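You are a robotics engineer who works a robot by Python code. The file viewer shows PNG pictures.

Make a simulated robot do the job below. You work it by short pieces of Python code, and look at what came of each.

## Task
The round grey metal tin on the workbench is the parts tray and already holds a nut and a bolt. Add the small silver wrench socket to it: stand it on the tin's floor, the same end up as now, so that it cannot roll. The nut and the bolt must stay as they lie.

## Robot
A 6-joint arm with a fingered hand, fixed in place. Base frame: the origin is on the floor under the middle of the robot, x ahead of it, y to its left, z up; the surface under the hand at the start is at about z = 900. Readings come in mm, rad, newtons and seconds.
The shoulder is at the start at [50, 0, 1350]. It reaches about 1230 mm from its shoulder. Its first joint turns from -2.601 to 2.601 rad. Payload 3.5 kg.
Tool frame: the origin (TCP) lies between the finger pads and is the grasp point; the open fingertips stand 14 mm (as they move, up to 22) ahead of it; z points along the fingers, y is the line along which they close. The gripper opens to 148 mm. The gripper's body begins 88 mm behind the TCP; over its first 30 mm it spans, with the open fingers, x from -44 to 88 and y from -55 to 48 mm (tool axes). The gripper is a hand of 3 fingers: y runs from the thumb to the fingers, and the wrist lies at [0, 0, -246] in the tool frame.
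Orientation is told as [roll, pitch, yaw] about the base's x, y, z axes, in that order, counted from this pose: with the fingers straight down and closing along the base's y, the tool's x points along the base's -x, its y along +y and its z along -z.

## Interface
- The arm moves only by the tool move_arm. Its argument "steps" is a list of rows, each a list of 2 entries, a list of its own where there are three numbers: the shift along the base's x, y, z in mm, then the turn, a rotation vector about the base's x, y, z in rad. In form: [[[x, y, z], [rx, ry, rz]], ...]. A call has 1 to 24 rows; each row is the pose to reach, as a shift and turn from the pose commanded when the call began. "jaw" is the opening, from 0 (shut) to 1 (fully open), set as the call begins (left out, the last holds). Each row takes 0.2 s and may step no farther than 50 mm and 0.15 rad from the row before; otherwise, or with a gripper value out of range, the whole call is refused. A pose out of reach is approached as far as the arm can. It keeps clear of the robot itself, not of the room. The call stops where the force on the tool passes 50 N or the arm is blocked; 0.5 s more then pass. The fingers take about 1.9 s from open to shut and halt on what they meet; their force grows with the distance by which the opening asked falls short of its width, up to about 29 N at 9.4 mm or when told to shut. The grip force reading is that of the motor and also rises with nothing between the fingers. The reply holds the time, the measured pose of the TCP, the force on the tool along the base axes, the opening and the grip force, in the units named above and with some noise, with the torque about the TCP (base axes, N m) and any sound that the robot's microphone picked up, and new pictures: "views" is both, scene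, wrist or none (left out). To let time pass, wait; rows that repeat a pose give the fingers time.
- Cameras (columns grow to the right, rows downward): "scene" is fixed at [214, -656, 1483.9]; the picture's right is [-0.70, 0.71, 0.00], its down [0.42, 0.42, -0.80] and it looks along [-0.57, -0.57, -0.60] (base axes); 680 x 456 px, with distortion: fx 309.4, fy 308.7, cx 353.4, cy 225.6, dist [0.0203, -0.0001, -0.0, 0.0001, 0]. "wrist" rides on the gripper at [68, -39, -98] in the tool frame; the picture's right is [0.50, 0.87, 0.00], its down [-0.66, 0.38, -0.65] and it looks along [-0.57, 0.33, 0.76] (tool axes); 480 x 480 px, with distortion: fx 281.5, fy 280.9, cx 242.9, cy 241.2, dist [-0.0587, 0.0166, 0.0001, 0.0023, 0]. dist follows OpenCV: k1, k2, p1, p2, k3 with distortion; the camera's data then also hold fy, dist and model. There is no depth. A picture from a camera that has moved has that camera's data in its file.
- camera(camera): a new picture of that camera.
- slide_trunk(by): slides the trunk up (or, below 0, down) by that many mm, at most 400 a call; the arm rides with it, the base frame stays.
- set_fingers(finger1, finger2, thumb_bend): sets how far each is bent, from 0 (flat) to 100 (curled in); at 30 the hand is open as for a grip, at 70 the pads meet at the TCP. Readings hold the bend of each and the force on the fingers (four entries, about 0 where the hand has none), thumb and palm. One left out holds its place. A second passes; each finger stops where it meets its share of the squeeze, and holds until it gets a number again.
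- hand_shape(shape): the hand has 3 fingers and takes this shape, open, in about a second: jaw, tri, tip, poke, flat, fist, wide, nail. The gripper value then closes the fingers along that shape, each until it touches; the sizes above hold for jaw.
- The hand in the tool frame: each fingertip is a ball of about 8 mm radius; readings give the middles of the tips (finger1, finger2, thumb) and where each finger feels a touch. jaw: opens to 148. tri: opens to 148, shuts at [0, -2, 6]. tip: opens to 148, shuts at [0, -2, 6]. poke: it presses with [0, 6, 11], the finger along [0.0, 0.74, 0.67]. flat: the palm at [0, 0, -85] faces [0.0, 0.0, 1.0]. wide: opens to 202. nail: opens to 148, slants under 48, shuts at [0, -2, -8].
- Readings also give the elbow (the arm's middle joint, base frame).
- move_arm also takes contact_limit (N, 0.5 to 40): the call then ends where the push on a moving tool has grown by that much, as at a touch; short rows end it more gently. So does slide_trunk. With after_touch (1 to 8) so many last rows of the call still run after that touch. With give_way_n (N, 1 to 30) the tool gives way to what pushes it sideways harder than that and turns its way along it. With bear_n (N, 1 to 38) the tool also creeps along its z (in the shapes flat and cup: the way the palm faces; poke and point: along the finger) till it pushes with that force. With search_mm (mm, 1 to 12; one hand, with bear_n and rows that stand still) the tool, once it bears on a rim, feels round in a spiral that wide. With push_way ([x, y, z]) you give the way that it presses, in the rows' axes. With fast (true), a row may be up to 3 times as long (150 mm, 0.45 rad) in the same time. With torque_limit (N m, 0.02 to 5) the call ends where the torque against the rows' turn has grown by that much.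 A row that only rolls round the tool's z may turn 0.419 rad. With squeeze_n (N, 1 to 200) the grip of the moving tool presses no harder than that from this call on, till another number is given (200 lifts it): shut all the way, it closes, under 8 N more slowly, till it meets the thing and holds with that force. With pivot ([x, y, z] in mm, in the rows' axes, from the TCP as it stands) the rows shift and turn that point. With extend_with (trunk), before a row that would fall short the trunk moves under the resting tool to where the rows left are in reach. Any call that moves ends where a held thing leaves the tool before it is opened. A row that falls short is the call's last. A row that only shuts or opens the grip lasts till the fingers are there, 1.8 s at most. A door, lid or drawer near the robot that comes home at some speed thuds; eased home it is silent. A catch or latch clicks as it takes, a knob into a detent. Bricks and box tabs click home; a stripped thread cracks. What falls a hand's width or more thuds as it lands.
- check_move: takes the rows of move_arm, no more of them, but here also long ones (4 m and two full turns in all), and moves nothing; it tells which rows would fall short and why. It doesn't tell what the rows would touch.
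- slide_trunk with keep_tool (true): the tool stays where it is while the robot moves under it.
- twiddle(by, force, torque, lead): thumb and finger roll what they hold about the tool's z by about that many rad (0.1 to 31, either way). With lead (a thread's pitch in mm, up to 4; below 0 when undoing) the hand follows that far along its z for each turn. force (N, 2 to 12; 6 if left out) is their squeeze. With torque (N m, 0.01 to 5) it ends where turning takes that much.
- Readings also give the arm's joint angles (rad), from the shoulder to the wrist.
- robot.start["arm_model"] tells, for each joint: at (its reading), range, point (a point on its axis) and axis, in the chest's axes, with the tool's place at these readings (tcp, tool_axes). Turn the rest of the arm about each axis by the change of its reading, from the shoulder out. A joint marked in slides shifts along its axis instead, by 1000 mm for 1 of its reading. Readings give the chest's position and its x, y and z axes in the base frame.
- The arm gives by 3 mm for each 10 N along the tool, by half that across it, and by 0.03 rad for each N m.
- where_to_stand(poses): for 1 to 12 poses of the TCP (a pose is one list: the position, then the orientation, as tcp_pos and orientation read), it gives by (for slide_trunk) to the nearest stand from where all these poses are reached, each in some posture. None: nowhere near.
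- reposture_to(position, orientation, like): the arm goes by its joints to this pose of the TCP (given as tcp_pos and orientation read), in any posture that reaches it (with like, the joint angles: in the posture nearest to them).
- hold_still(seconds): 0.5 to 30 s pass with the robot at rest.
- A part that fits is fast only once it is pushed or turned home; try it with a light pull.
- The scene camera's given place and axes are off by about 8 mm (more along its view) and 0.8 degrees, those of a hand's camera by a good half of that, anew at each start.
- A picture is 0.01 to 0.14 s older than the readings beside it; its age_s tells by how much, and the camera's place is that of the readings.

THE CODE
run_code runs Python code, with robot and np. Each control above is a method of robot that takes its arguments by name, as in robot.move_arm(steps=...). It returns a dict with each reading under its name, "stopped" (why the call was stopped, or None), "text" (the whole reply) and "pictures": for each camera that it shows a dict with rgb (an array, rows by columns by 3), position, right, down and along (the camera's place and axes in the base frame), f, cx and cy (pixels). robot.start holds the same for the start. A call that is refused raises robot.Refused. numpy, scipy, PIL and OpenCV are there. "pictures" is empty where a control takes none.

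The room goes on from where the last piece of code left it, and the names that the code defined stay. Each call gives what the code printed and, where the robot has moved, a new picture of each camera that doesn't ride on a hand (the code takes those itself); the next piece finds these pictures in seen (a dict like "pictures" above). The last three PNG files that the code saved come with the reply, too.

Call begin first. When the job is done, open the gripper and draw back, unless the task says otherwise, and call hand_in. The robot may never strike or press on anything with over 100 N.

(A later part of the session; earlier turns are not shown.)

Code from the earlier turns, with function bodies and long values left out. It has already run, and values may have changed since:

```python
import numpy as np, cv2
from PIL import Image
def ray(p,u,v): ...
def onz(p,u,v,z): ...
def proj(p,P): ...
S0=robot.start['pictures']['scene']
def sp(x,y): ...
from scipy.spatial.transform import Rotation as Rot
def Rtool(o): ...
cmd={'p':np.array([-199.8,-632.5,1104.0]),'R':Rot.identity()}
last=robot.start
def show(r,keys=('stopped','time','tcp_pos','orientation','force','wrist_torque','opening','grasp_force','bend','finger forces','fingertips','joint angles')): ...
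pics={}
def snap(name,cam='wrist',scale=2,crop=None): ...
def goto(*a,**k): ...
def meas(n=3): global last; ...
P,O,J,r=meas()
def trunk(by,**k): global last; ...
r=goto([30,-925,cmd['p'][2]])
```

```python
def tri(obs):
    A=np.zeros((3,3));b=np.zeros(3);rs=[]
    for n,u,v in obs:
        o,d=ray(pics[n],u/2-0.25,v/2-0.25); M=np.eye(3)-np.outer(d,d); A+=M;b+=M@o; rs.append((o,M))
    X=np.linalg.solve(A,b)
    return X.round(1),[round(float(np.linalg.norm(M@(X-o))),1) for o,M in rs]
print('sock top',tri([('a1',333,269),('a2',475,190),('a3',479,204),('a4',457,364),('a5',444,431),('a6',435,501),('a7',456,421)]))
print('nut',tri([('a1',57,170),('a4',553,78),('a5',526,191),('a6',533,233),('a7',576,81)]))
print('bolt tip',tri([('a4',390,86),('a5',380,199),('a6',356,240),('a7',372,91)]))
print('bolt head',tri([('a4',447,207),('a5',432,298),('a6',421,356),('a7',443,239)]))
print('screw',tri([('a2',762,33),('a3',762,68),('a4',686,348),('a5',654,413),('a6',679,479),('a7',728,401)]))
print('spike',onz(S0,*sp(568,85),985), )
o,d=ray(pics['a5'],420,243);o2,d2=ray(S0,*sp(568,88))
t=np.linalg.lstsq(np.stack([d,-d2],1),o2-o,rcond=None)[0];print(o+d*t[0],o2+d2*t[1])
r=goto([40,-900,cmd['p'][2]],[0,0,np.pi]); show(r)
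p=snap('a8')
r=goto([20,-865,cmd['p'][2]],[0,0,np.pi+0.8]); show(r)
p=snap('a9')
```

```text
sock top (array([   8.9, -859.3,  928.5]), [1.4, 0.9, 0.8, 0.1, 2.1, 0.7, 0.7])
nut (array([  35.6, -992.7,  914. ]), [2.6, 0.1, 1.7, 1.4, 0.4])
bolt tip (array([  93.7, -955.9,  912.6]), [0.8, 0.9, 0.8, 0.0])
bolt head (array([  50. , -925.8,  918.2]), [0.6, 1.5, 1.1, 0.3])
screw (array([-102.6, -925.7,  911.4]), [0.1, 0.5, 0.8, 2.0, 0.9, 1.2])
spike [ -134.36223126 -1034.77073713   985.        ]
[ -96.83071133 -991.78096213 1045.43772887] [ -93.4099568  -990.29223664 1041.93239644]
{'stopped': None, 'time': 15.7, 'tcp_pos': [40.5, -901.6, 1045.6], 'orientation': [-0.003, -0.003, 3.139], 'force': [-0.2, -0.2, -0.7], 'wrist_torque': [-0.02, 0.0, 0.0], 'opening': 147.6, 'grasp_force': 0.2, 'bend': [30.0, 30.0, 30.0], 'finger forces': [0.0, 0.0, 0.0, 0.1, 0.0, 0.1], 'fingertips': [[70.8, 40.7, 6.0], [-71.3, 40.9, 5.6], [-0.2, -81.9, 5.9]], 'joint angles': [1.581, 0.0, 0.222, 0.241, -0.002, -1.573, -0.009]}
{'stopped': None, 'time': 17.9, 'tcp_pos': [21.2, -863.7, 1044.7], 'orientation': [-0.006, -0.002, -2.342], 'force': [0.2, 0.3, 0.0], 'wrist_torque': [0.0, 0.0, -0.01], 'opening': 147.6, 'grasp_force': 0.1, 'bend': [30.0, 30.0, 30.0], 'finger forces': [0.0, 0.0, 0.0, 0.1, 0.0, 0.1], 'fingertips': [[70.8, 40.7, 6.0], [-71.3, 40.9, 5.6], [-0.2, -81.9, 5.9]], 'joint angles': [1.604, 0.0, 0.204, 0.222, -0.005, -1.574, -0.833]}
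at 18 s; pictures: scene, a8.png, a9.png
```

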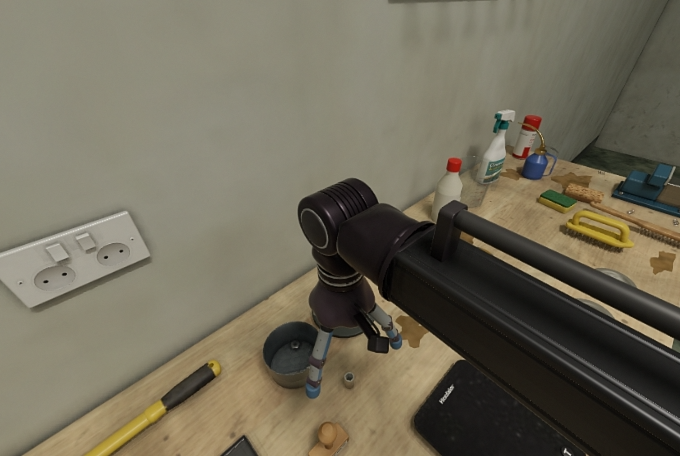

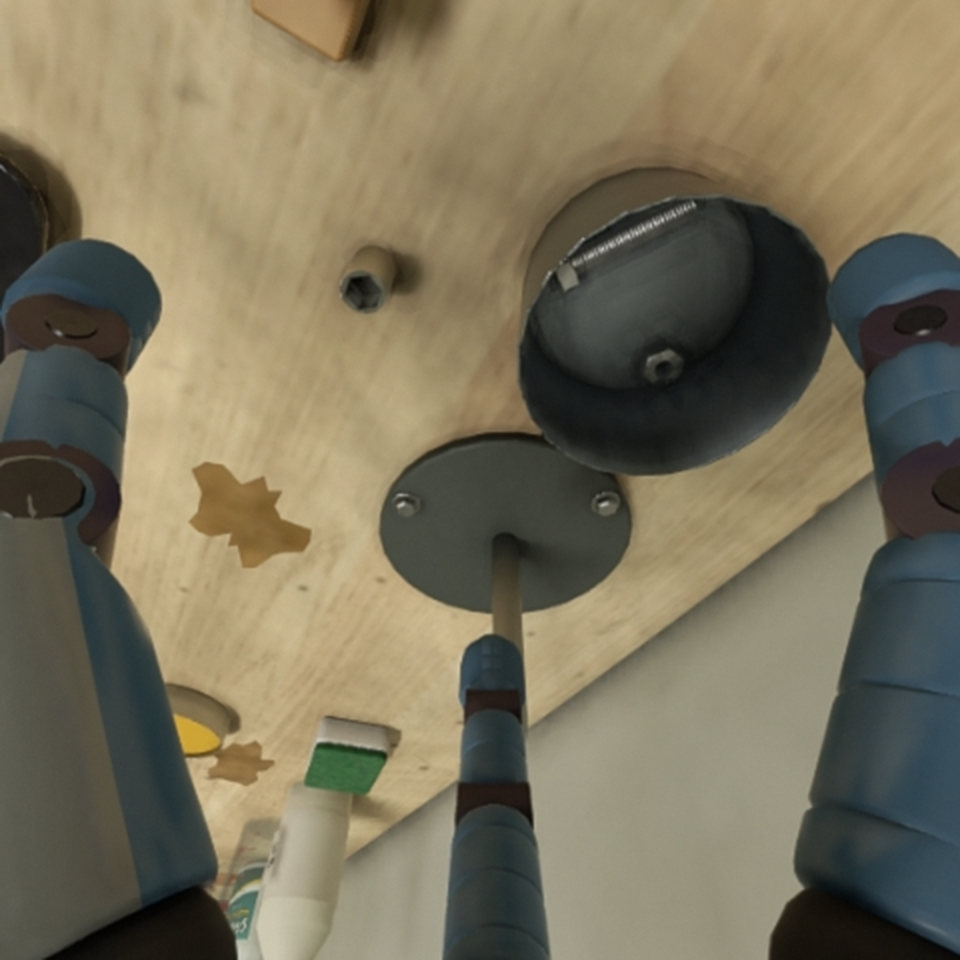

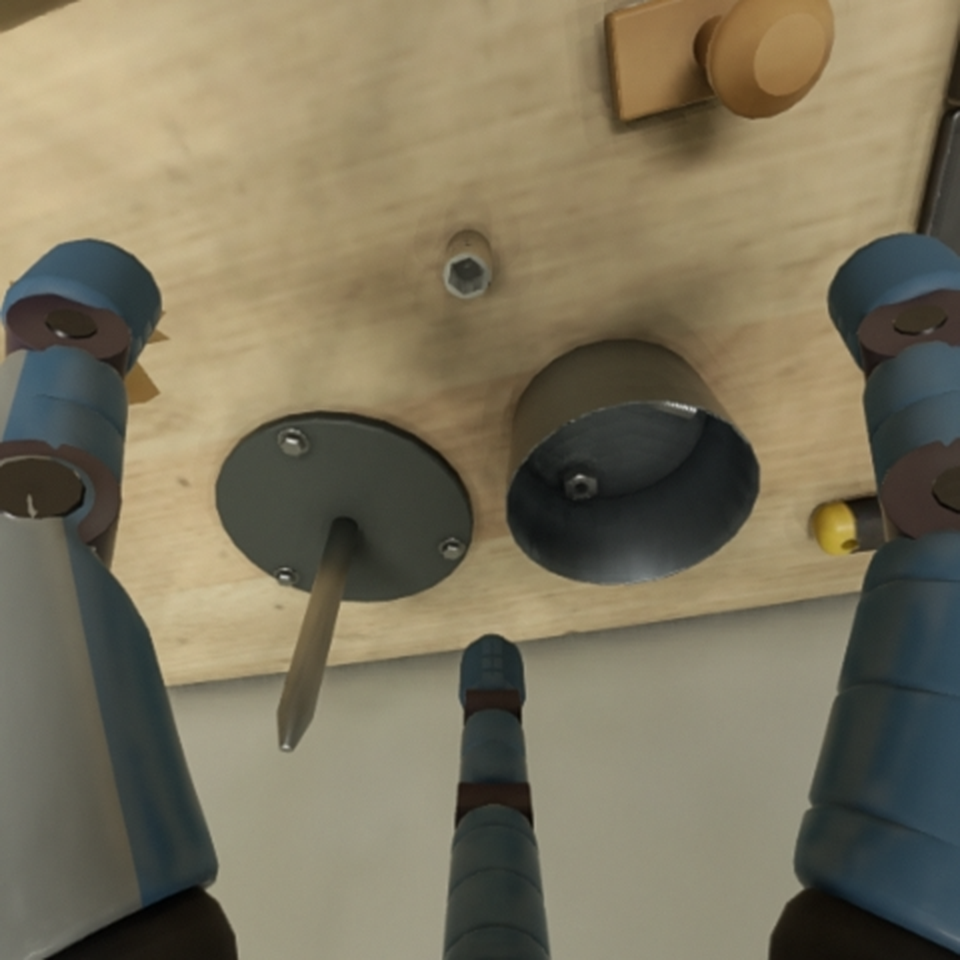

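```python
from scipy.optimize import least_squares
feat={
'sock':[('a1',333,269),('a2',475,190),('a3',479,204),('a4',457,364),('a5',444,431),('a6',435,501),('a7',456,421),('a8',363,292),('a9',466,276)],
'nut':[('a1',57,170),('a4',553,78),('a5',526,191),('a6',533,233),('a7',576,81),('a8',662,367),('a9',580,487)],
'scrA':[('a2',762,35),('a3',762,68),('a4',686,348),('a5',654,414),('a6',679,480),('a7',729,402),('a8',404,505),('a9',292,442)],
'scrB':[('a4',745,122),('a5',699,228),('a6',738,274),('a7',815,135),('a8',606,504),('a9',451,549)],
'spike':[('a5',841,486),('a9',286,746)],
'stampc':[('a2',346,305),('a3',345,311),('a4',311,392),('a5',311,452),('a6',286,519),('a7',287,449)],
}
def corr(p,x):
    Rc=np.stack([p['right'],p['down'],p['along']],1)
    q=dict(p); q['position']=np.array(p['position'])+Rc@x[:3]
    Rn=Rc@Rot.from_rotvec(x[3:6]).as_matrix()
    q['right'],q['down'],q['along']=Rn.T
    return q
names=list(feat)
x0=np.concatenate([np.zeros(6)]+[tri(feat[n])[0] for n in names])
def res(x):
    out=[]
    for i,n in enumerate(names):
        X=x[6+3*i:9+3*i]
        for im,u,v in feat[n]:
            out+=list((proj(corr(pics[im],x),X)[0]-[u/2-.25,v/2-.25])/0.8)
    out+=list(x[:3]/3)+list(x[3:6]/0.006)
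    return np.array(out)
sol=least_squares(res,x0); xc=sol.x[:6]
print(xc, np.sqrt(np.mean(sol.fun**2)))
cov=np.linalg.inv(sol.jac.T@sol.jac); sd=np.sqrt(np.diag(cov)); print(sd[:6])
for i,n in enumerate(names): print(n,sol.x[6+3*i:9+3*i].round(1),sd[6+3*i:9+3*i].round(1), x0[6+3*i:9+3*i])
print(sol.fun.round(1))
```

```text
[-2.36926907e+00 -2.76934413e+00 -2.36679300e+00 -1.10433410e-02
 -1.97384222e-04  5.14219865e-03] 0.7888751102391819
[0.82951227 2.059192   2.32893978 0.00288899 0.00284064 0.0025233 ]
sock [  10.8 -859.8  930.7] [0.3 0.3 3.2] [   9.6 -860.5  930.1]
nut [  36.8 -992.8  913.9] [0.4 0.4 3.2] [  36.4 -992.9  913.9]
scrA [ -99.8 -925.1  915.4] [0.6 0.5 3.2] [-100.3 -926.5  914.7]
scrB [  -44.4 -1022.2   915.8] [0.6 0.6 3.3] [  -44.4 -1022.7   915.6]
spike [-100.8 -990.1 1041. ] [0.8 0.8 3.1] [ -98.3 -991.3 1041.1]
stampc [  74.3 -794.8  919. ] [0.5 1.2 3.5] [  71.9 -794.   916.5]
[ 0.8  1.8 -0.1 -0.9  0.7 -0.6  0.7 -0.5 -0.3  1.5  0.5 -0.2  0.3  0.4
  0.5 -1.7 -1.   0.7  0.1 -0.2  0.8 -0.7 -0.5  1.5 -0.6 -0.9  0.3  0.6
  0.4 -0.9 -0.5  0.8 -0.1 -0.4  0.5  0.   1.1  0.1  0.3  1.6 -0.3 -0.5
 -1.6 -0.4  0.2 -1.4 -0.7  1.   0.5 -1.  -0.1  0.3  1.1 -0.7 -1.4  1.2
 -0.1 -0.7 -0.1  1.2 -0.5 -0.7 -0.6  0.6 -0.4  0.1  0.5 -0.   0.9 -0.5
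 -0.1  1.2 -0.4 -0.5 -0.3 -0.1 -0.8 -0.9 -0.8 -1.8 -0.   0.9]
at 18 s; pictures: none, as the robot has not moved
```

```python
def C(n): return corr(pics[n],xc)
def circfit(obs,x0):
    def f(x):
        o=[]
        for n,u,v in obs:
            P=onz(C(n),u/2-.25,v/2-.25,x[2]); o.append(np.hypot(*(P[:2]-x[:2]))-x[3])
        return o
    s=least_squares(f,x0); return s.x.round(1),s.fun.round(1)
rim=[('a5',324,240),('a5',584,245),('a5',455,111),('a5',455,372),('a6',283,300),('a6',606,305),('a6',445,145),('a6',450,450),('a7',285,120),('a7',675,120),('a7',480,335),('a4',328,110),('a4',624,115),('a4',470,281),
('a8',519,360),('a8',831,290),('a8',650,474),('a8',690,197),('a9',507,505),('a9',760,475),('a9',620,584),('a9',640,402)]
print(circfit(rim,[60,-965,960,55]))
bot=[('a8',655,167),('a8',545,230),('a8',600,183),('a8',715,182),('a9',625,339),('a9',540,373),('a9',690,370)]
for z in (900,903,906):
    print(z,[np.hypot(*(onz(C(n),u/2-.25,v/2-.25,z)[:2]-circfit(rim,[60,-965,960,55])[0][:2])).round(1) for n,u,v in bot])
def circ(c,r,n=60):
    t=np.linspace(0,2*np.pi,n); return np.array(c)+np.stack([r*np.cos(t),r*np.sin(t),0*t],1)
def overlay(n,curves,crop,scale):
    p=C(n); im=np.array(Image.fromarray(p['rgb']).crop(crop).resize(((crop[2]-crop[0])*scale,(crop[3]-crop[1])*scale),Image.BICUBIC))
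    for c in curves:
        uv=(proj(p,c)-crop[:2]+0.5)*scale-0.5
        for a in uv: cv2.circle(im,tuple(int(round(t)) for t in a),1,(255,0,0),-1)
    return im
ims=[]
for n in ['a5','a6','a7','a8','a9','a1']:
    u,v=proj(C(n),[10.8,-859.8,918])[0].astype(int)
    ims.append(overlay(n,[circ([10.8,-859.8,930.7],8,30),circ([10.8,-859.8,905],8,30)],(u-25,v-25,u+25,v+25),8))
Image.fromarray(np.vstack([np.hstack(ims[:3]),np.hstack(ims[3:])])).save('o.png')
```

```text
(array([  57.2, -964.1,  963.1,   54.3]), array([-0.4,  0.1,  0.8, -1.4, -0.4,  0.1, -0.6,  0.6,  0.4,  0.2, -0.1,
        0.5, -0.4,  0.7,  0.2, -0.2,  1.2, -1. , -0.8,  0.8, -0.9,  0.5]))
900 [np.float64(48.0), np.float64(48.2), np.float64(47.1), np.float64(49.2), np.float64(48.4), np.float64(47.4), np.float64(48.4)]
903 [np.float64(48.6), np.float64(48.9), np.float64(48.0), np.float64(49.3), np.float64(49.9), np.float64(48.7), np.float64(48.7)]
906 [np.float64(49.3), np.float64(49.6), np.float64(48.9), np.float64(49.4), np.float64(51.4), np.float64(50.1), np.float64(49.0)]
at 18 s; pictures: o.png
```

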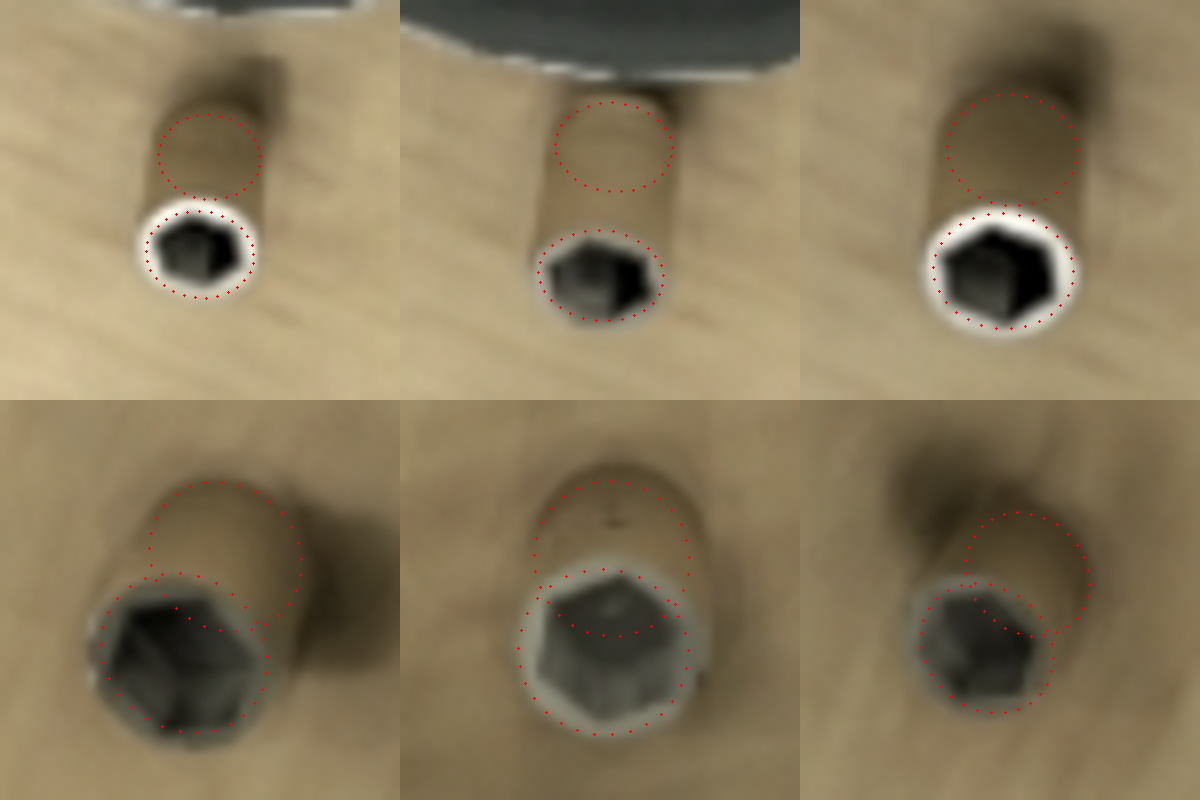

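```python
r=goto([10.8,-859.8,cmd['p'][2]],[0,0,np.pi+0.0]); 
r=goto([10.8,-859.8,cmd['p'][2]],[0,0,np.pi/2]); show(r)
r=robot.hand_shape(shape='tri'); last=r; show(r)
r=goto(jaw=0.2,hold=8); show(r)
snap('b1'); snap('s1','scene',5,(250,190,450,410))
```

```text
{'stopped': None, 'time': 23.8, 'tcp_pos': [10.2, -860.4, 1045.6], 'orientation': [-0.004, 0.0, 1.571], 'force': [-0.7, 0.4, 0.3], 'wrist_torque': [-0.02, 0.01, -0.01], 'opening': 147.6, 'grasp_force': 0.1, 'bend': [30.0, 30.0, 30.0], 'finger forces': [0.1, 0.1, 0.0, 0.0, 0.0, 0.0], 'fingertips': [[70.8, 40.7, 6.0], [-71.3, 40.9, 5.6], [-0.2, -81.9, 5.9]], 'joint angles': [1.618, 0.0, 0.202, 0.218, 0.005, -1.573, 1.522]}
{'stopped': None, 'time': 24.7, 'tcp_pos': [10.2, -860.4, 1045.6], 'orientation': [-0.004, 0.0, 1.571], 'force': [-0.3, 0.1, 0.5], 'wrist_torque': [-0.02, 0.0, 0.02], 'opening': 147.6, 'grasp_force': 0.0, 'bend': [30.0, 30.0, 30.0], 'finger forces': [0.0, 0.0, 0.0, 0.1, 0.1, 0.0], 'fingertips': [[70.8, 40.7, 6.0], [-71.3, 40.9, 5.6], [-0.2, -81.9, 5.9]], 'joint angles': [1.618, 0.0, 0.202, 0.218, 0.005, -1.573, 1.522]}
{'stopped': None, 'time': 28.8, 'tcp_pos': [10.2, -860.4, 1045.6], 'orientation': [-0.004, 0.0, 1.571], 'force': [-0.6, 1.1, 0.0], 'wrist_torque': [-0.02, 0.0, -0.02], 'opening': 28.8, 'grasp_force': 0.1, 'bend': [62.0, 62.0, 62.0], 'finger forces': [0.1, 0.1, 0.1, 0.0, 0.0, 0.0], 'fingertips': [[19.8, 10.9, 6.7], [-19.9, 11.3, 6.4], [0.6, -23.2, 5.8]], 'joint angles': [1.618, 0.0, 0.202, 0.218, 0.005, -1.573, 1.522]}
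at 29 s; pictures: scene, b1.png, s1.png
```

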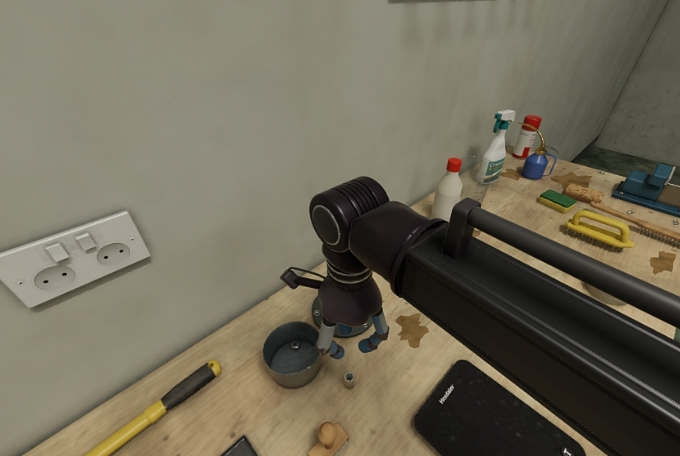

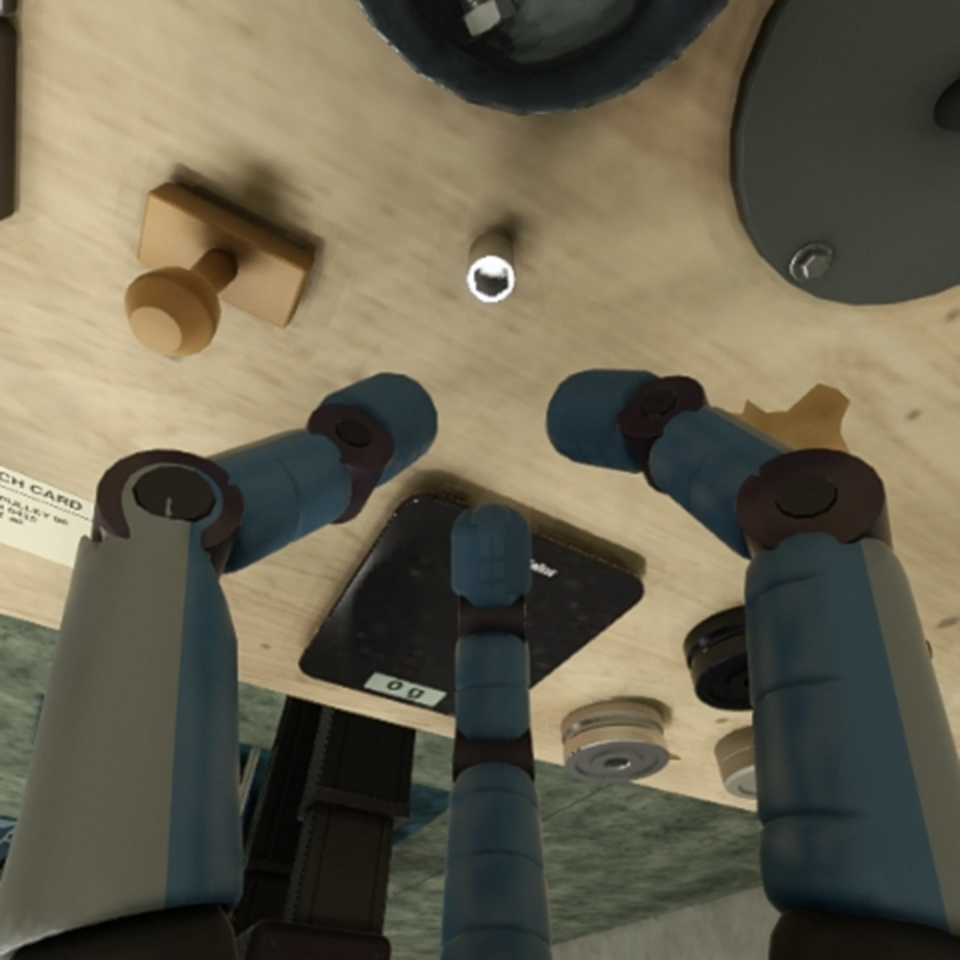

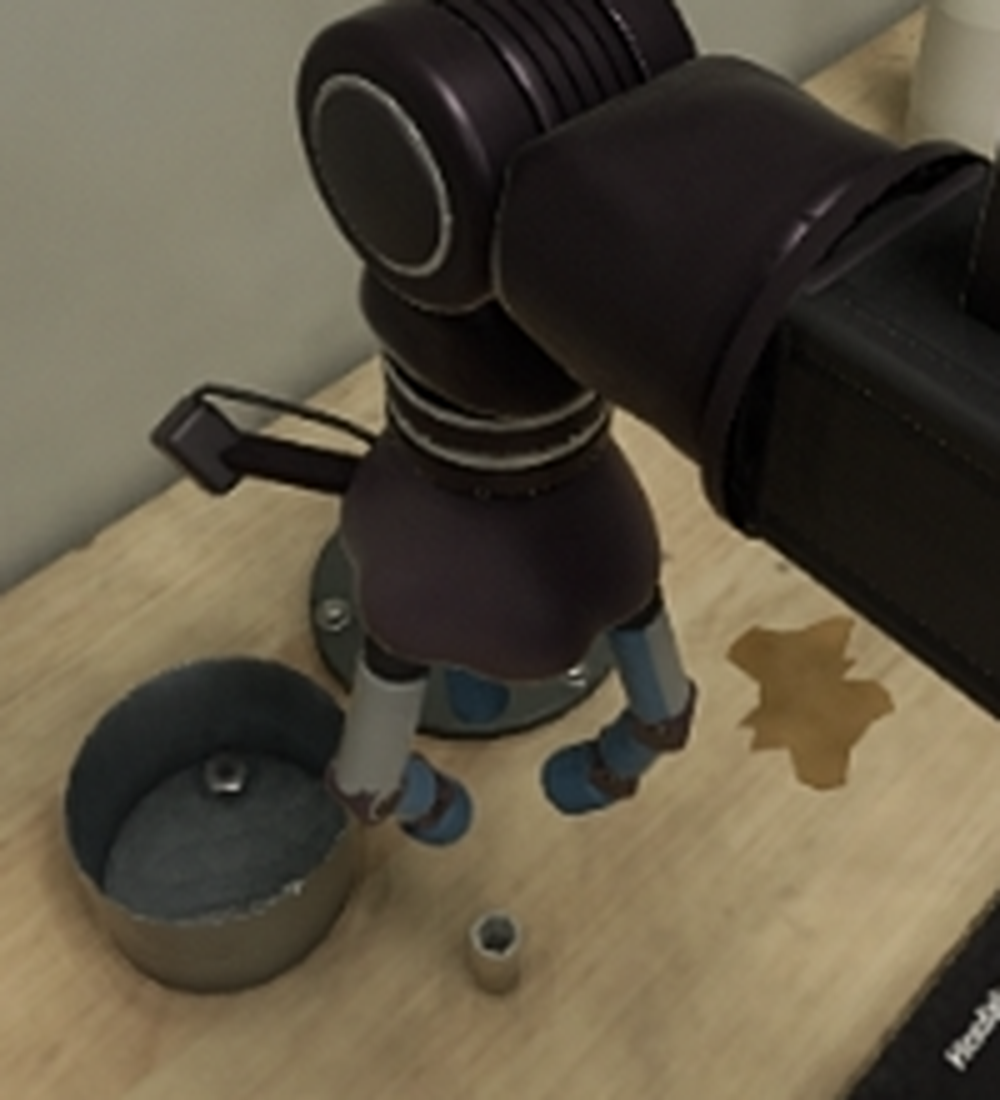

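```python
def toolcam(n):
    p=C(n); r=pics[n]['read']; Rt=Rtool(r['orientation']); q=dict(p)
    q['position']=Rt.T@(p['position']-np.array(r['tcp_pos']))
    for k in('right','down','along'): q[k]=Rt.T@p[k]
    return q
TC=toolcam('b1'); print(TC['position'],TC['right'],TC['down'],TC['along'])
def onplane(u,v,ang,off):
    # finger plane at tool angle ang, offset toward camera
    e=np.array([np.cos(ang),np.sin(ang),0]); nrm=np.array([-e[1],e[0],0])
    o,d=ray(TC,u/2-.25,v/2-.25)
    if nrm@o<0: nrm=-nrm
    t=(off-nrm@o)/(nrm@d); P=o+t*d
    return round(P@e,1),round(P[2],1)
for off in (7,8,9,10):
    print(off,'thumb knuckle',onplane(172,490,-np.pi/2,off),'outer',onplane(97,505,-np.pi/2,off),'dist',onplane(352,432,-np.pi/2,off),'| f1',onplane(806,497,np.pi/6,off),onplane(889,510,np.pi/6,off),onplane(658,403,np.pi/6,off))
print(proj(TC,last['fingertips'])*2)
for sh in ['tip','nail']:
    r=robot.hand_shape(shape=sh); last=r
    r=goto(jaw=0.15,hold=8); show(r,('shape','opening','bend','fingertips'))
    snap('b_'+sh)
```

```text
[ 69.67211152 -44.1453631  -95.521561  ] [ 0.49795839  0.86721422 -0.00169784] [-0.65014925  0.37206533 -0.66253745] [-0.57396513  0.33099497  0.7490272 ]
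7 thumb knuckle (np.float64(55.6), np.float64(-41.9)) outer (np.float64(62.0), np.float64(-48.1)) dist (np.float64(35.3), np.float64(-15.5)) | f1 (np.float64(50.0), np.float64(-40.6)) (np.float64(57.4), np.float64(-46.9)) (np.float64(36.9), np.float64(-7.8))
8 thumb knuckle (np.float64(55.5), np.float64(-42.7)) outer (np.float64(61.7), np.float64(-48.8)) dist (np.float64(35.5), np.float64(-16.8)) | f1 (np.float64(49.9), np.float64(-41.4)) (np.float64(57.1), np.float64(-47.7)) (np.float64(37.0), np.float64(-9.1))
9 thumb knuckle (np.float64(55.3), np.float64(-43.6)) outer (np.float64(61.5), np.float64(-49.6)) dist (np.float64(35.6), np.float64(-18.1)) | f1 (np.float64(49.7), np.float64(-42.2)) (np.float64(56.8), np.float64(-48.4)) (np.float64(37.0), np.float64(-10.4))
10 thumb knuckle (np.float64(55.1), np.float64(-44.5)) outer (np.float64(61.2), np.float64(-50.3)) dist (np.float64(35.8), np.float64(-19.3)) | f1 (np.float64(49.5), np.float64(-43.1)) (np.float64(56.6), np.float64(-49.2)) (np.float64(37.0), np.float64(-11.8))
[[589.34393625 415.06780741]
 [498.54737482 525.98421275]
 [410.6241709  416.37701187]]
{'shape': 'tip', 'opening': 22.5, 'bend': [64.0, 64.0, 64.0], 'fingertips': [[15.4, 9.4, 6.1], [-16.3, 8.7, 6.9], [-0.2, -19.5, 5.3]]}
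{'shape': 'nail', 'opening': 20.9, 'bend': [70.0, 70.0, 57.0], 'fingertips': [[16.2, 9.0, -8.7], [-16.9, 8.8, -8.5], [0.6, -18.9, -8.4]]}
at 39 s; pictures: scene, b_tip.png, b_nail.png
```

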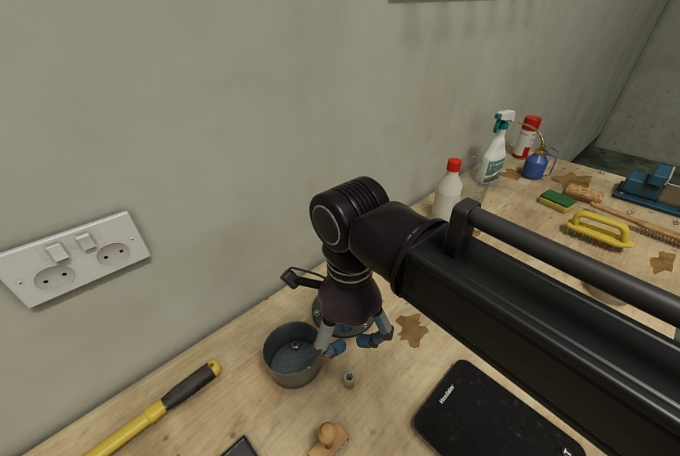

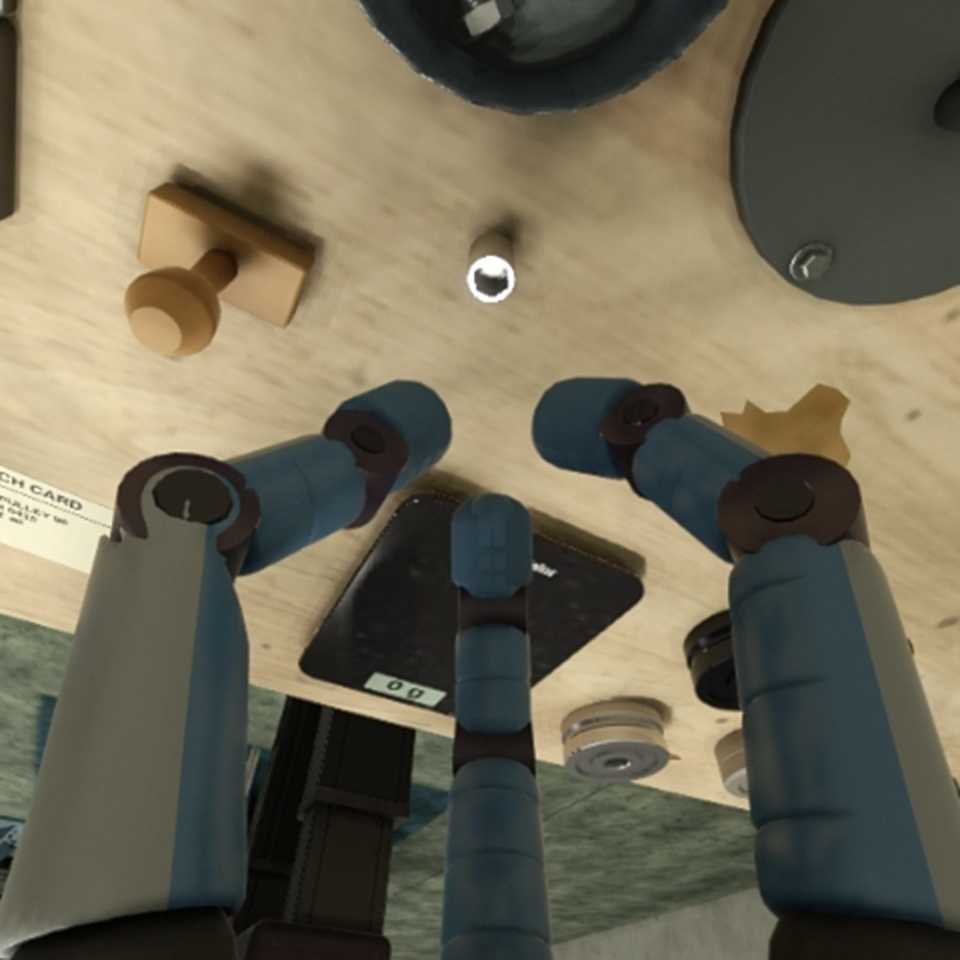

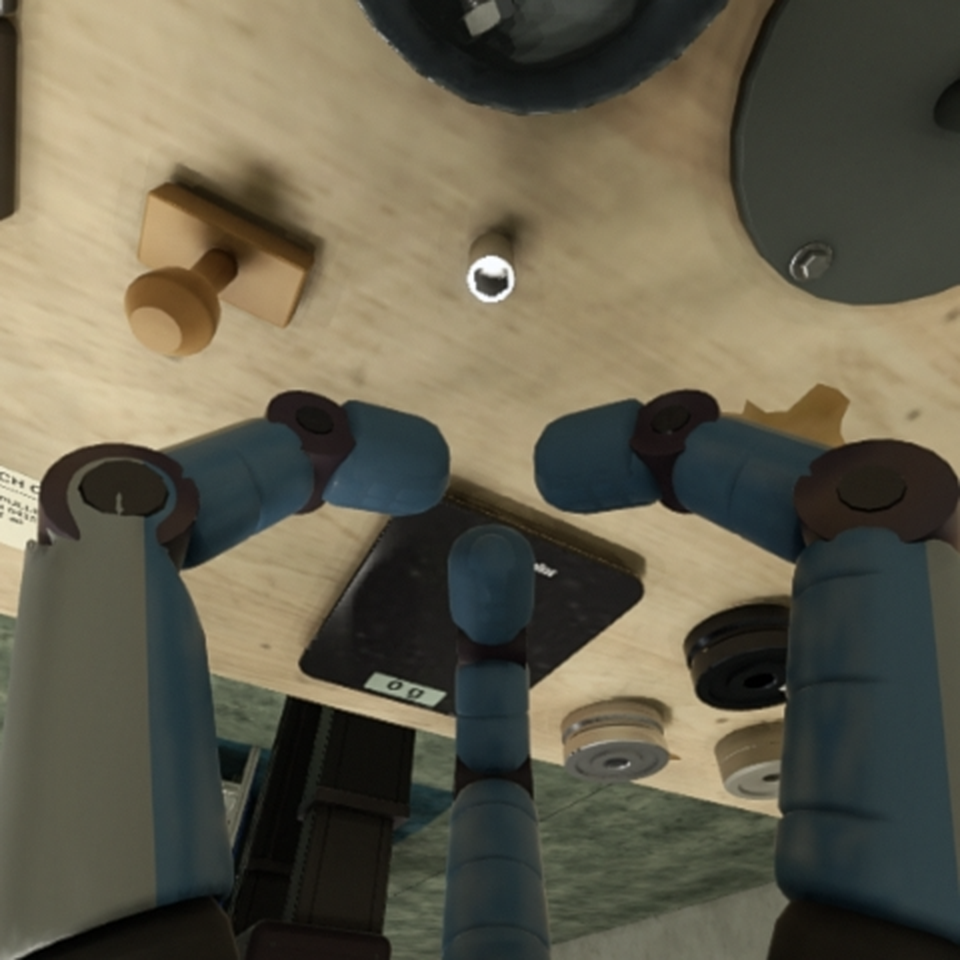

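```python
ims=[]
for sh in ['flat','wide','jaw']:
    r=robot.hand_shape(shape=sh); last=r; show(r,('shape','opening','bend','fingertips'))
    p=snap('c0_'+sh); a=p['rgb']
    try:
        r=goto(jaw=0.12 if sh!='wide' else 0.09,hold=8); show(r,('shape','opening','bend','fingertips'))
    except robot.Refused as e: print(e)
    p=snap('c_'+sh); ims.append(np.vstack([a,p['rgb']]))
import os
for f in os.listdir('.'):
    if f.startswith('c0_') or f.startswith('c_'): os.remove(f)
Image.fromarray(np.hstack(ims)).save('o.png')
```

```text
{'shape': 'flat', 'opening': 141.9, 'bend': [61.0, 61.0, 79.0], 'fingertips': [[13.3, 12.9, 14.1], [-16.2, 8.9, 13.9], [-0.5, 30.5, -9.1]]}
{'shape': 'flat', 'opening': 141.9, 'bend': [61.0, 61.0, 77.0], 'fingertips': [[13.0, 12.3, 13.4], [-15.7, 8.0, 14.8], [-0.7, 33.6, -10.8]]}
{'shape': 'wide', 'opening': 195.3, 'bend': [7.0, 7.0, 5.0], 'fingertips': [[92.4, 54.3, -10.0], [-93.0, 53.6, -9.4], [-0.4, -104.7, -8.9]]}
{'shape': 'wide', 'opening': 17.7, 'bend': [65.0, 65.0, 65.0], 'fingertips': [[14.4, 7.6, 6.1], [-15.1, 8.3, 6.0], [-0.5, -16.9, 6.1]]}
{'shape': 'jaw', 'opening': 142.6, 'bend': [31.0, 31.0, 32.0], 'fingertips': [[69.8, 39.3, 7.2], [-69.2, 39.8, 7.2], [0.1, -80.8, 6.7]]}
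{'shape': 'jaw', 'opening': 16.2, 'bend': [65.0, 65.0, 66.0], 'fingertips': [[15.0, 8.6, 6.1], [-15.0, 9.1, 6.1], [-0.1, -16.8, 6.0]]}
at 58 s; pictures: scene, o.png
```

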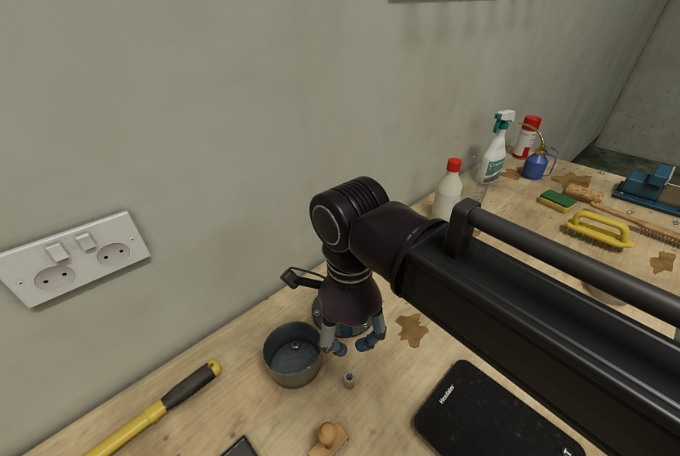

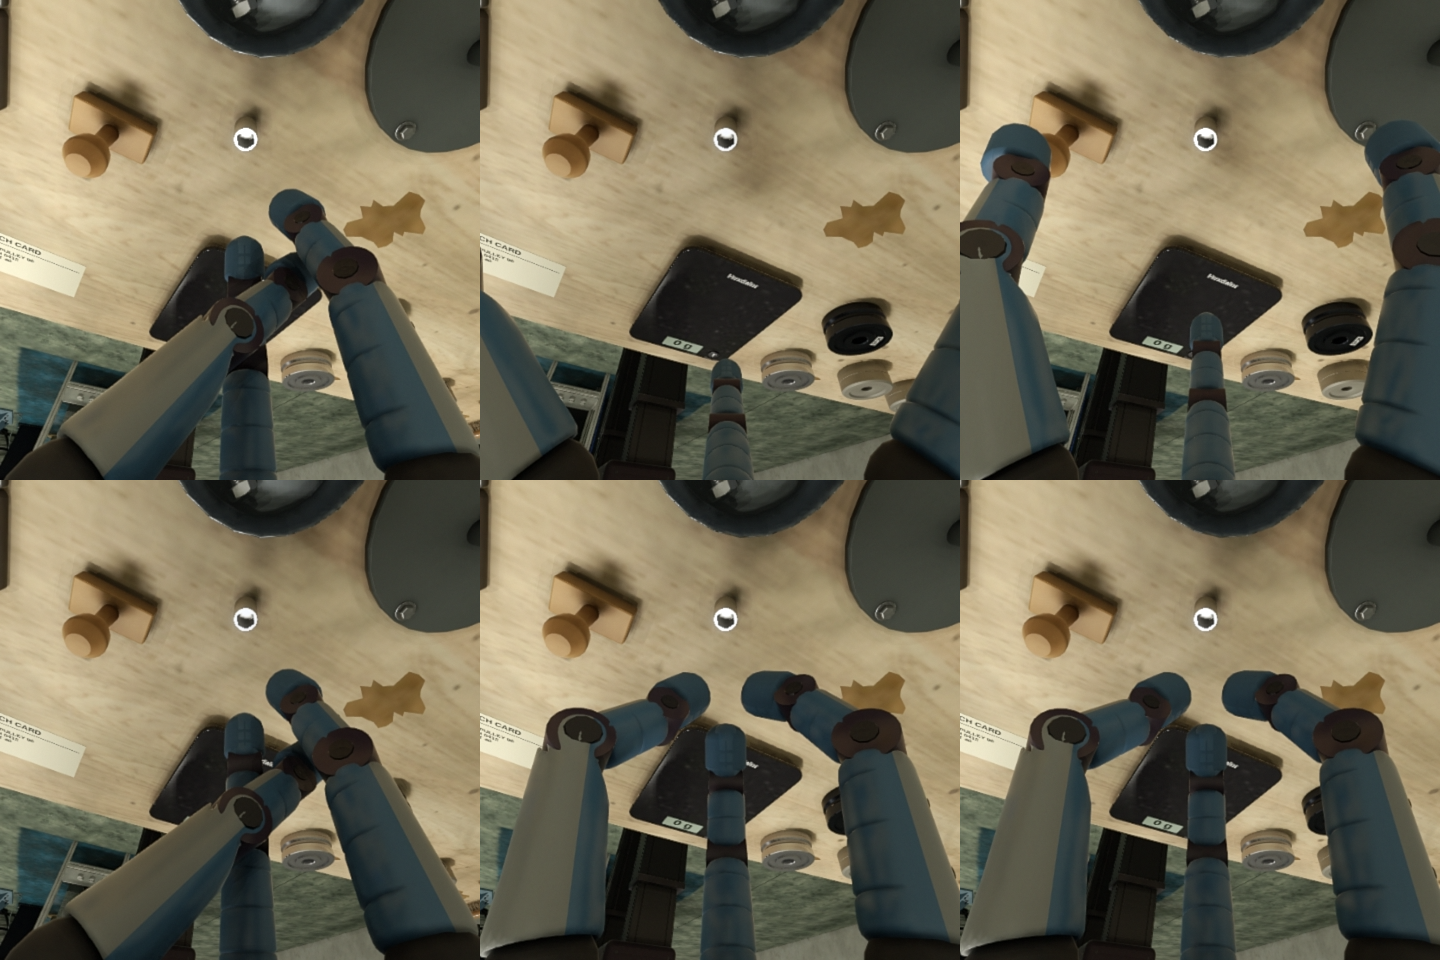

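```python
r=robot.hand_shape(shape='tri'); last=r
r=goto(jaw=0.12,hold=10); show(r,('shape','opening','bend','fingertips'))
T=[robot.hold_still(seconds=0.5)['fingertips'] for i in range(3)]; print(np.mean(T,0))
p=snap('d1')
im=Image.fromarray(p['rgb'])
im.crop((40,170,250,330)).resize((1260,960),Image.BICUBIC).save('l.png')
im.crop((240,170,450,330)).resize((1260,960),Image.BICUBIC).save('r.png')
snap('s2','scene',10,(300,290,400,400))
```

```text
{'shape': 'tri', 'opening': 16.6, 'bend': [65.0, 65.0, 65.0], 'fingertips': [[13.6, 8.1, 5.5], [-13.9, 7.7, 6.0], [0.6, -16.5, 5.6]]}
[[ 13.6   8.1   5.5]
 [-13.9   7.7   6. ]
 [  0.6 -16.5   5.6]]
at 65 s; pictures: scene, l.png, r.png, s2.png
```

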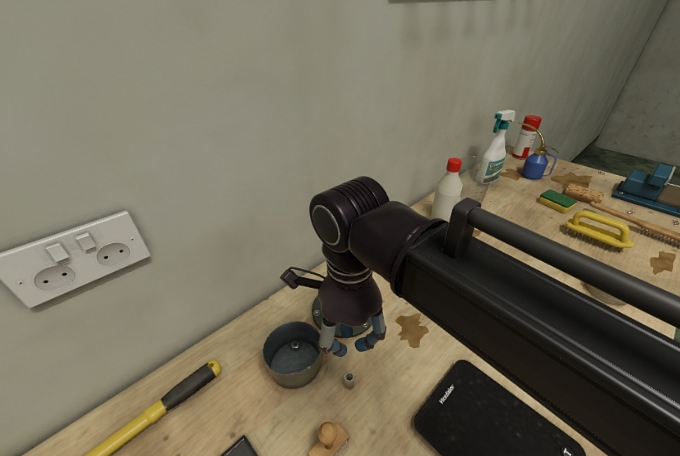

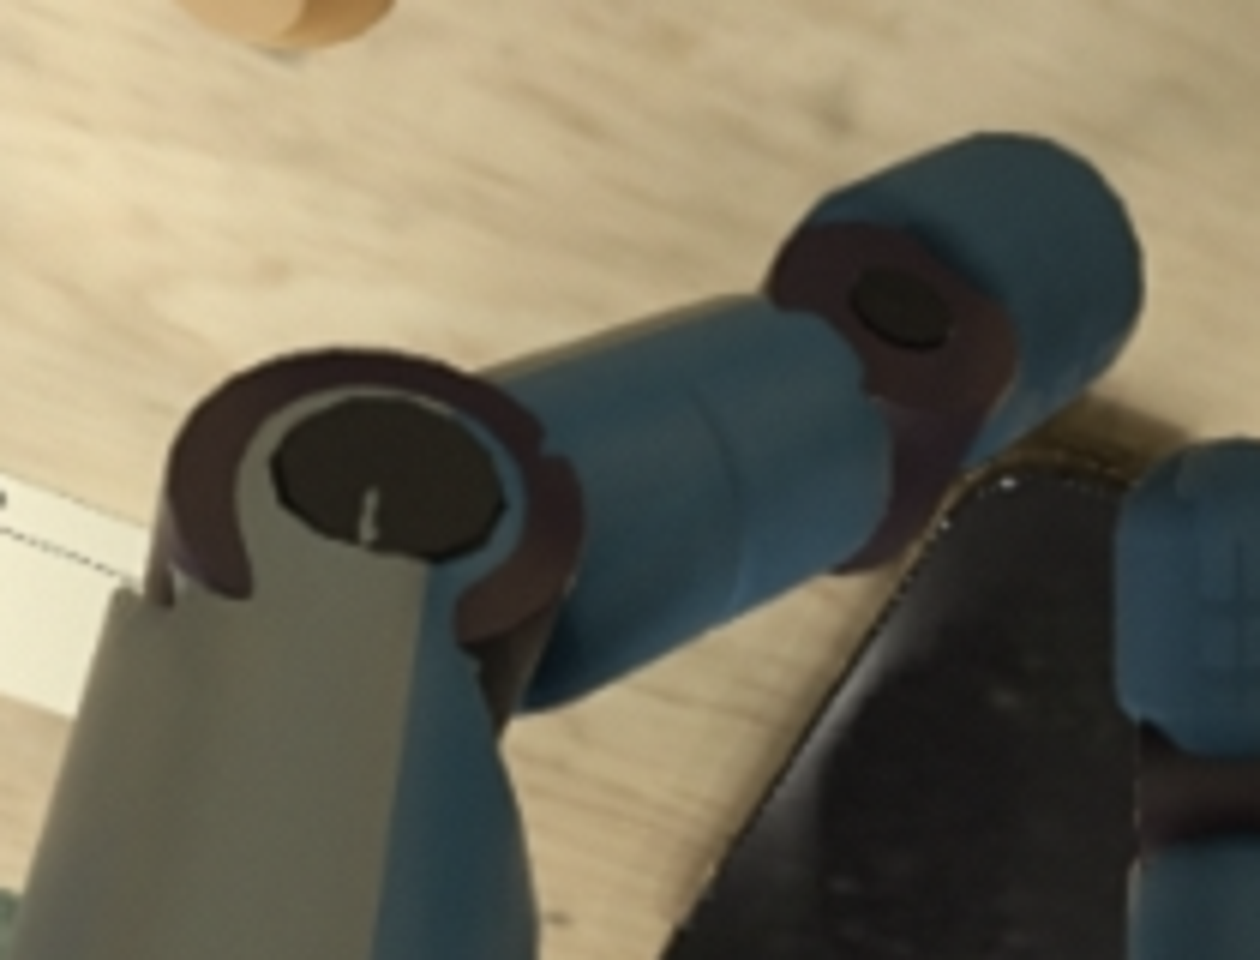

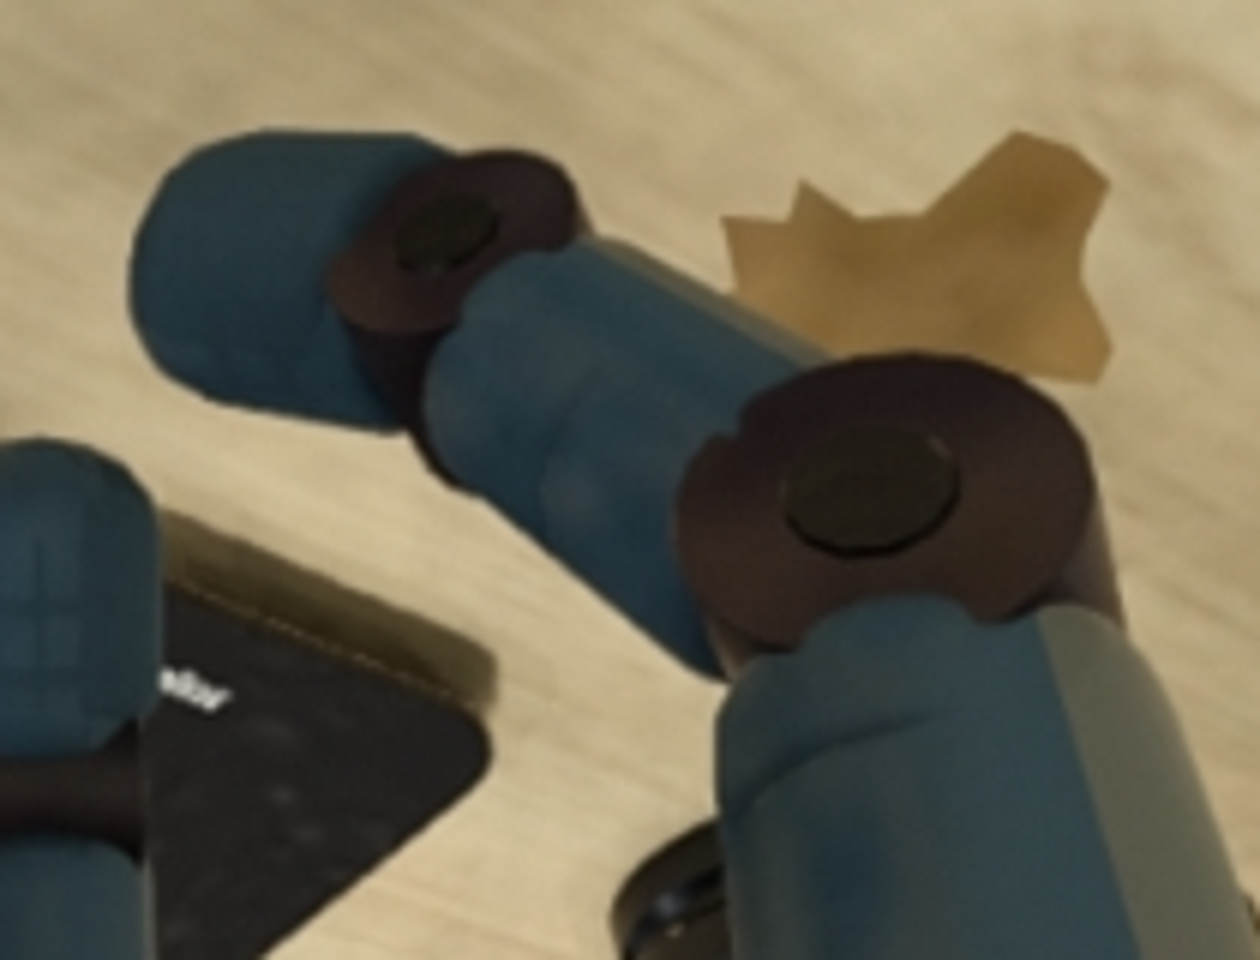

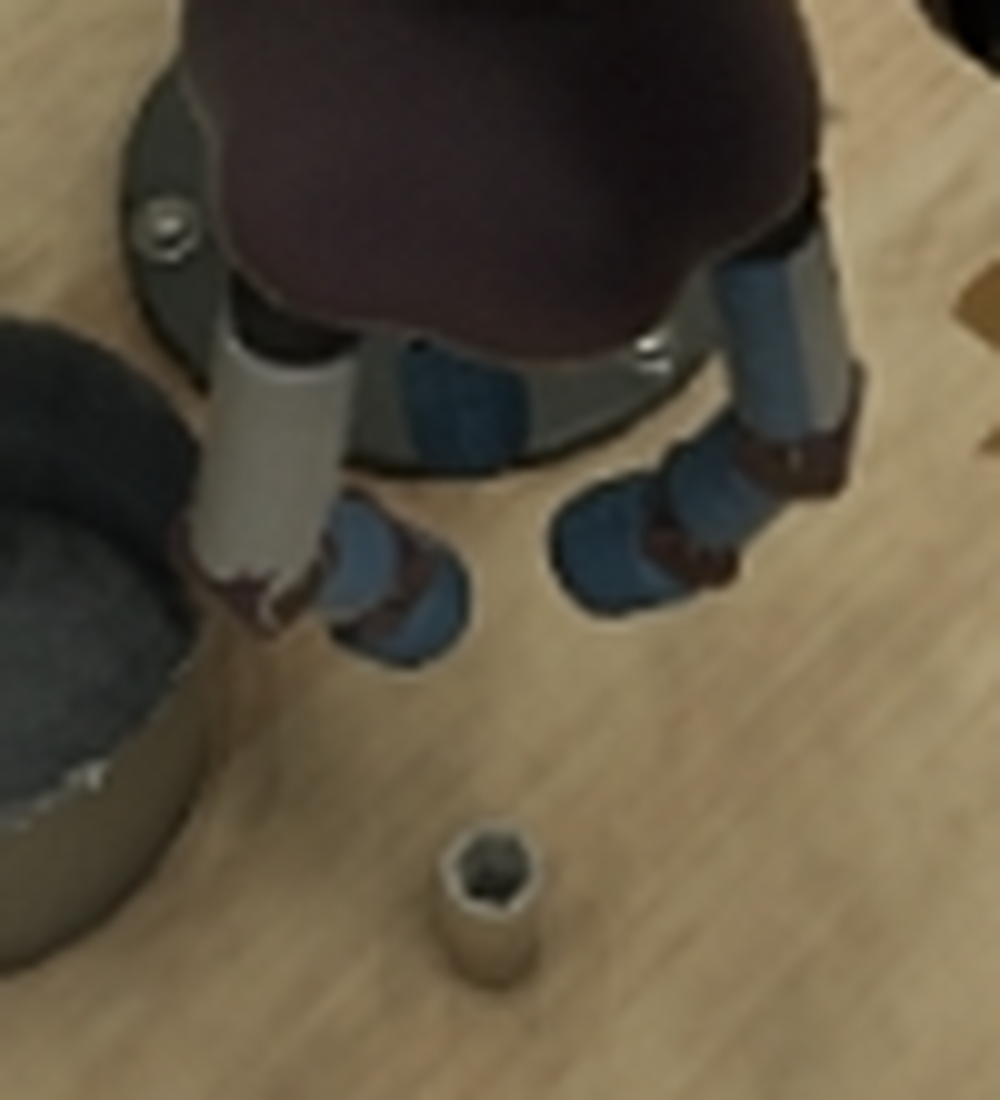

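```python
for n,p in pics.items():
    if n[0]=='s': continue
    r=p['read']; Rt=Rtool(r['orientation'])
    print(n,(Rt.T@(p['position']-np.array(r['tcp_pos']))).round(1),(Rt.T@p['right']).round(3),(Rt.T@p['along']).round(3),r['orientation'])
```

```text
a1 [ 68.3 -40.1 -96. ] [ 0.501  0.866 -0.001] [-0.566  0.328  0.756] [-0.002, -0.002, 0.011]
a2 [ 67.8 -38.6 -94.4] [ 0.5    0.866 -0.001] [-0.567  0.328  0.755] [0.001, -0.007, 1.138]
a3 [ 66.7 -39.7 -97.2] [ 0.499  0.867 -0.001] [-0.566  0.327  0.757] [0.003, -0.003, 1.182]
a4 [ 67.8 -39.8 -97.9] [ 0.498  0.867 -0.002] [-0.566  0.327  0.757] [-0.005, -0.005, 1.575]
a5 [ 69.9 -40.1 -96. ] [ 0.497  0.868 -0.002] [-0.567  0.327  0.756] [-0.005, -0.004, 1.575]
a6 [ 68.2 -38.8 -97.2] [ 0.498  0.868 -0.001] [-0.566  0.326  0.757] [-0.005, -0.004, 1.575]
a7 [ 68.6 -38.  -97. ] [0.502 0.865 0.   ] [-0.566  0.328  0.757] [-0.004, -0.002, 1.571]
a8 [ 66.4 -40.1 -96.5] [ 0.5    0.866 -0.002] [-0.565  0.328  0.757] [-0.003, -0.003, 3.139]
a9 [ 68.  -39.1 -95.7] [0.499 0.867 0.   ] [-0.566  0.326  0.757] [-0.006, -0.002, -2.342]
b1 [ 67.7 -40.3 -95.5] [0.501 0.865 0.002] [-0.567  0.327  0.756] [-0.004, 0.0, 1.571]
b_tip [ 67.7 -40.3 -95.5] [0.501 0.865 0.002] [-0.567  0.327  0.756] [-0.004, 0.0, 1.571]
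b_nail [ 67.7 -40.3 -95.5] [0.501 0.865 0.002] [-0.567  0.327  0.756] [-0.004, 0.0, 1.571]
c0_flat [ 67.7 -40.3 -95.5] [0.501 0.865 0.002] [-0.567  0.327  0.756] [-0.004, 0.0, 1.571]
c_flat [ 67.7 -40.3 -95.5] [0.501 0.865 0.002] [-0.567  0.327  0.756] [-0.004, 0.0, 1.571]
c0_wide [ 67.7 -40.3 -95.5] [0.501 0.865 0.002] [-0.567  0.327  0.756] [-0.004, 0.0, 1.571]
c_wide [ 67.7 -40.3 -95.5] [0.501 0.865 0.002] [-0.567  0.327  0.756] [-0.004, 0.0, 1.571]
c0_jaw [ 67.7 -40.3 -95.5] [0.501 0.865 0.002] [-0.567  0.327  0.756] [-0.004, 0.0, 1.571]
c_jaw [ 67.7 -40.3 -95.5] [0.501 0.865 0.002] [-0.567  0.327  0.756] [-0.004, 0.0, 1.571]
d1 [ 67.7 -40.3 -95.5] [0.501 0.865 0.002] [-0.567  0.327  0.756] [-0.004, 0.0, 1.571]
at 65 s; pictures: none, as the robot has not moved
```

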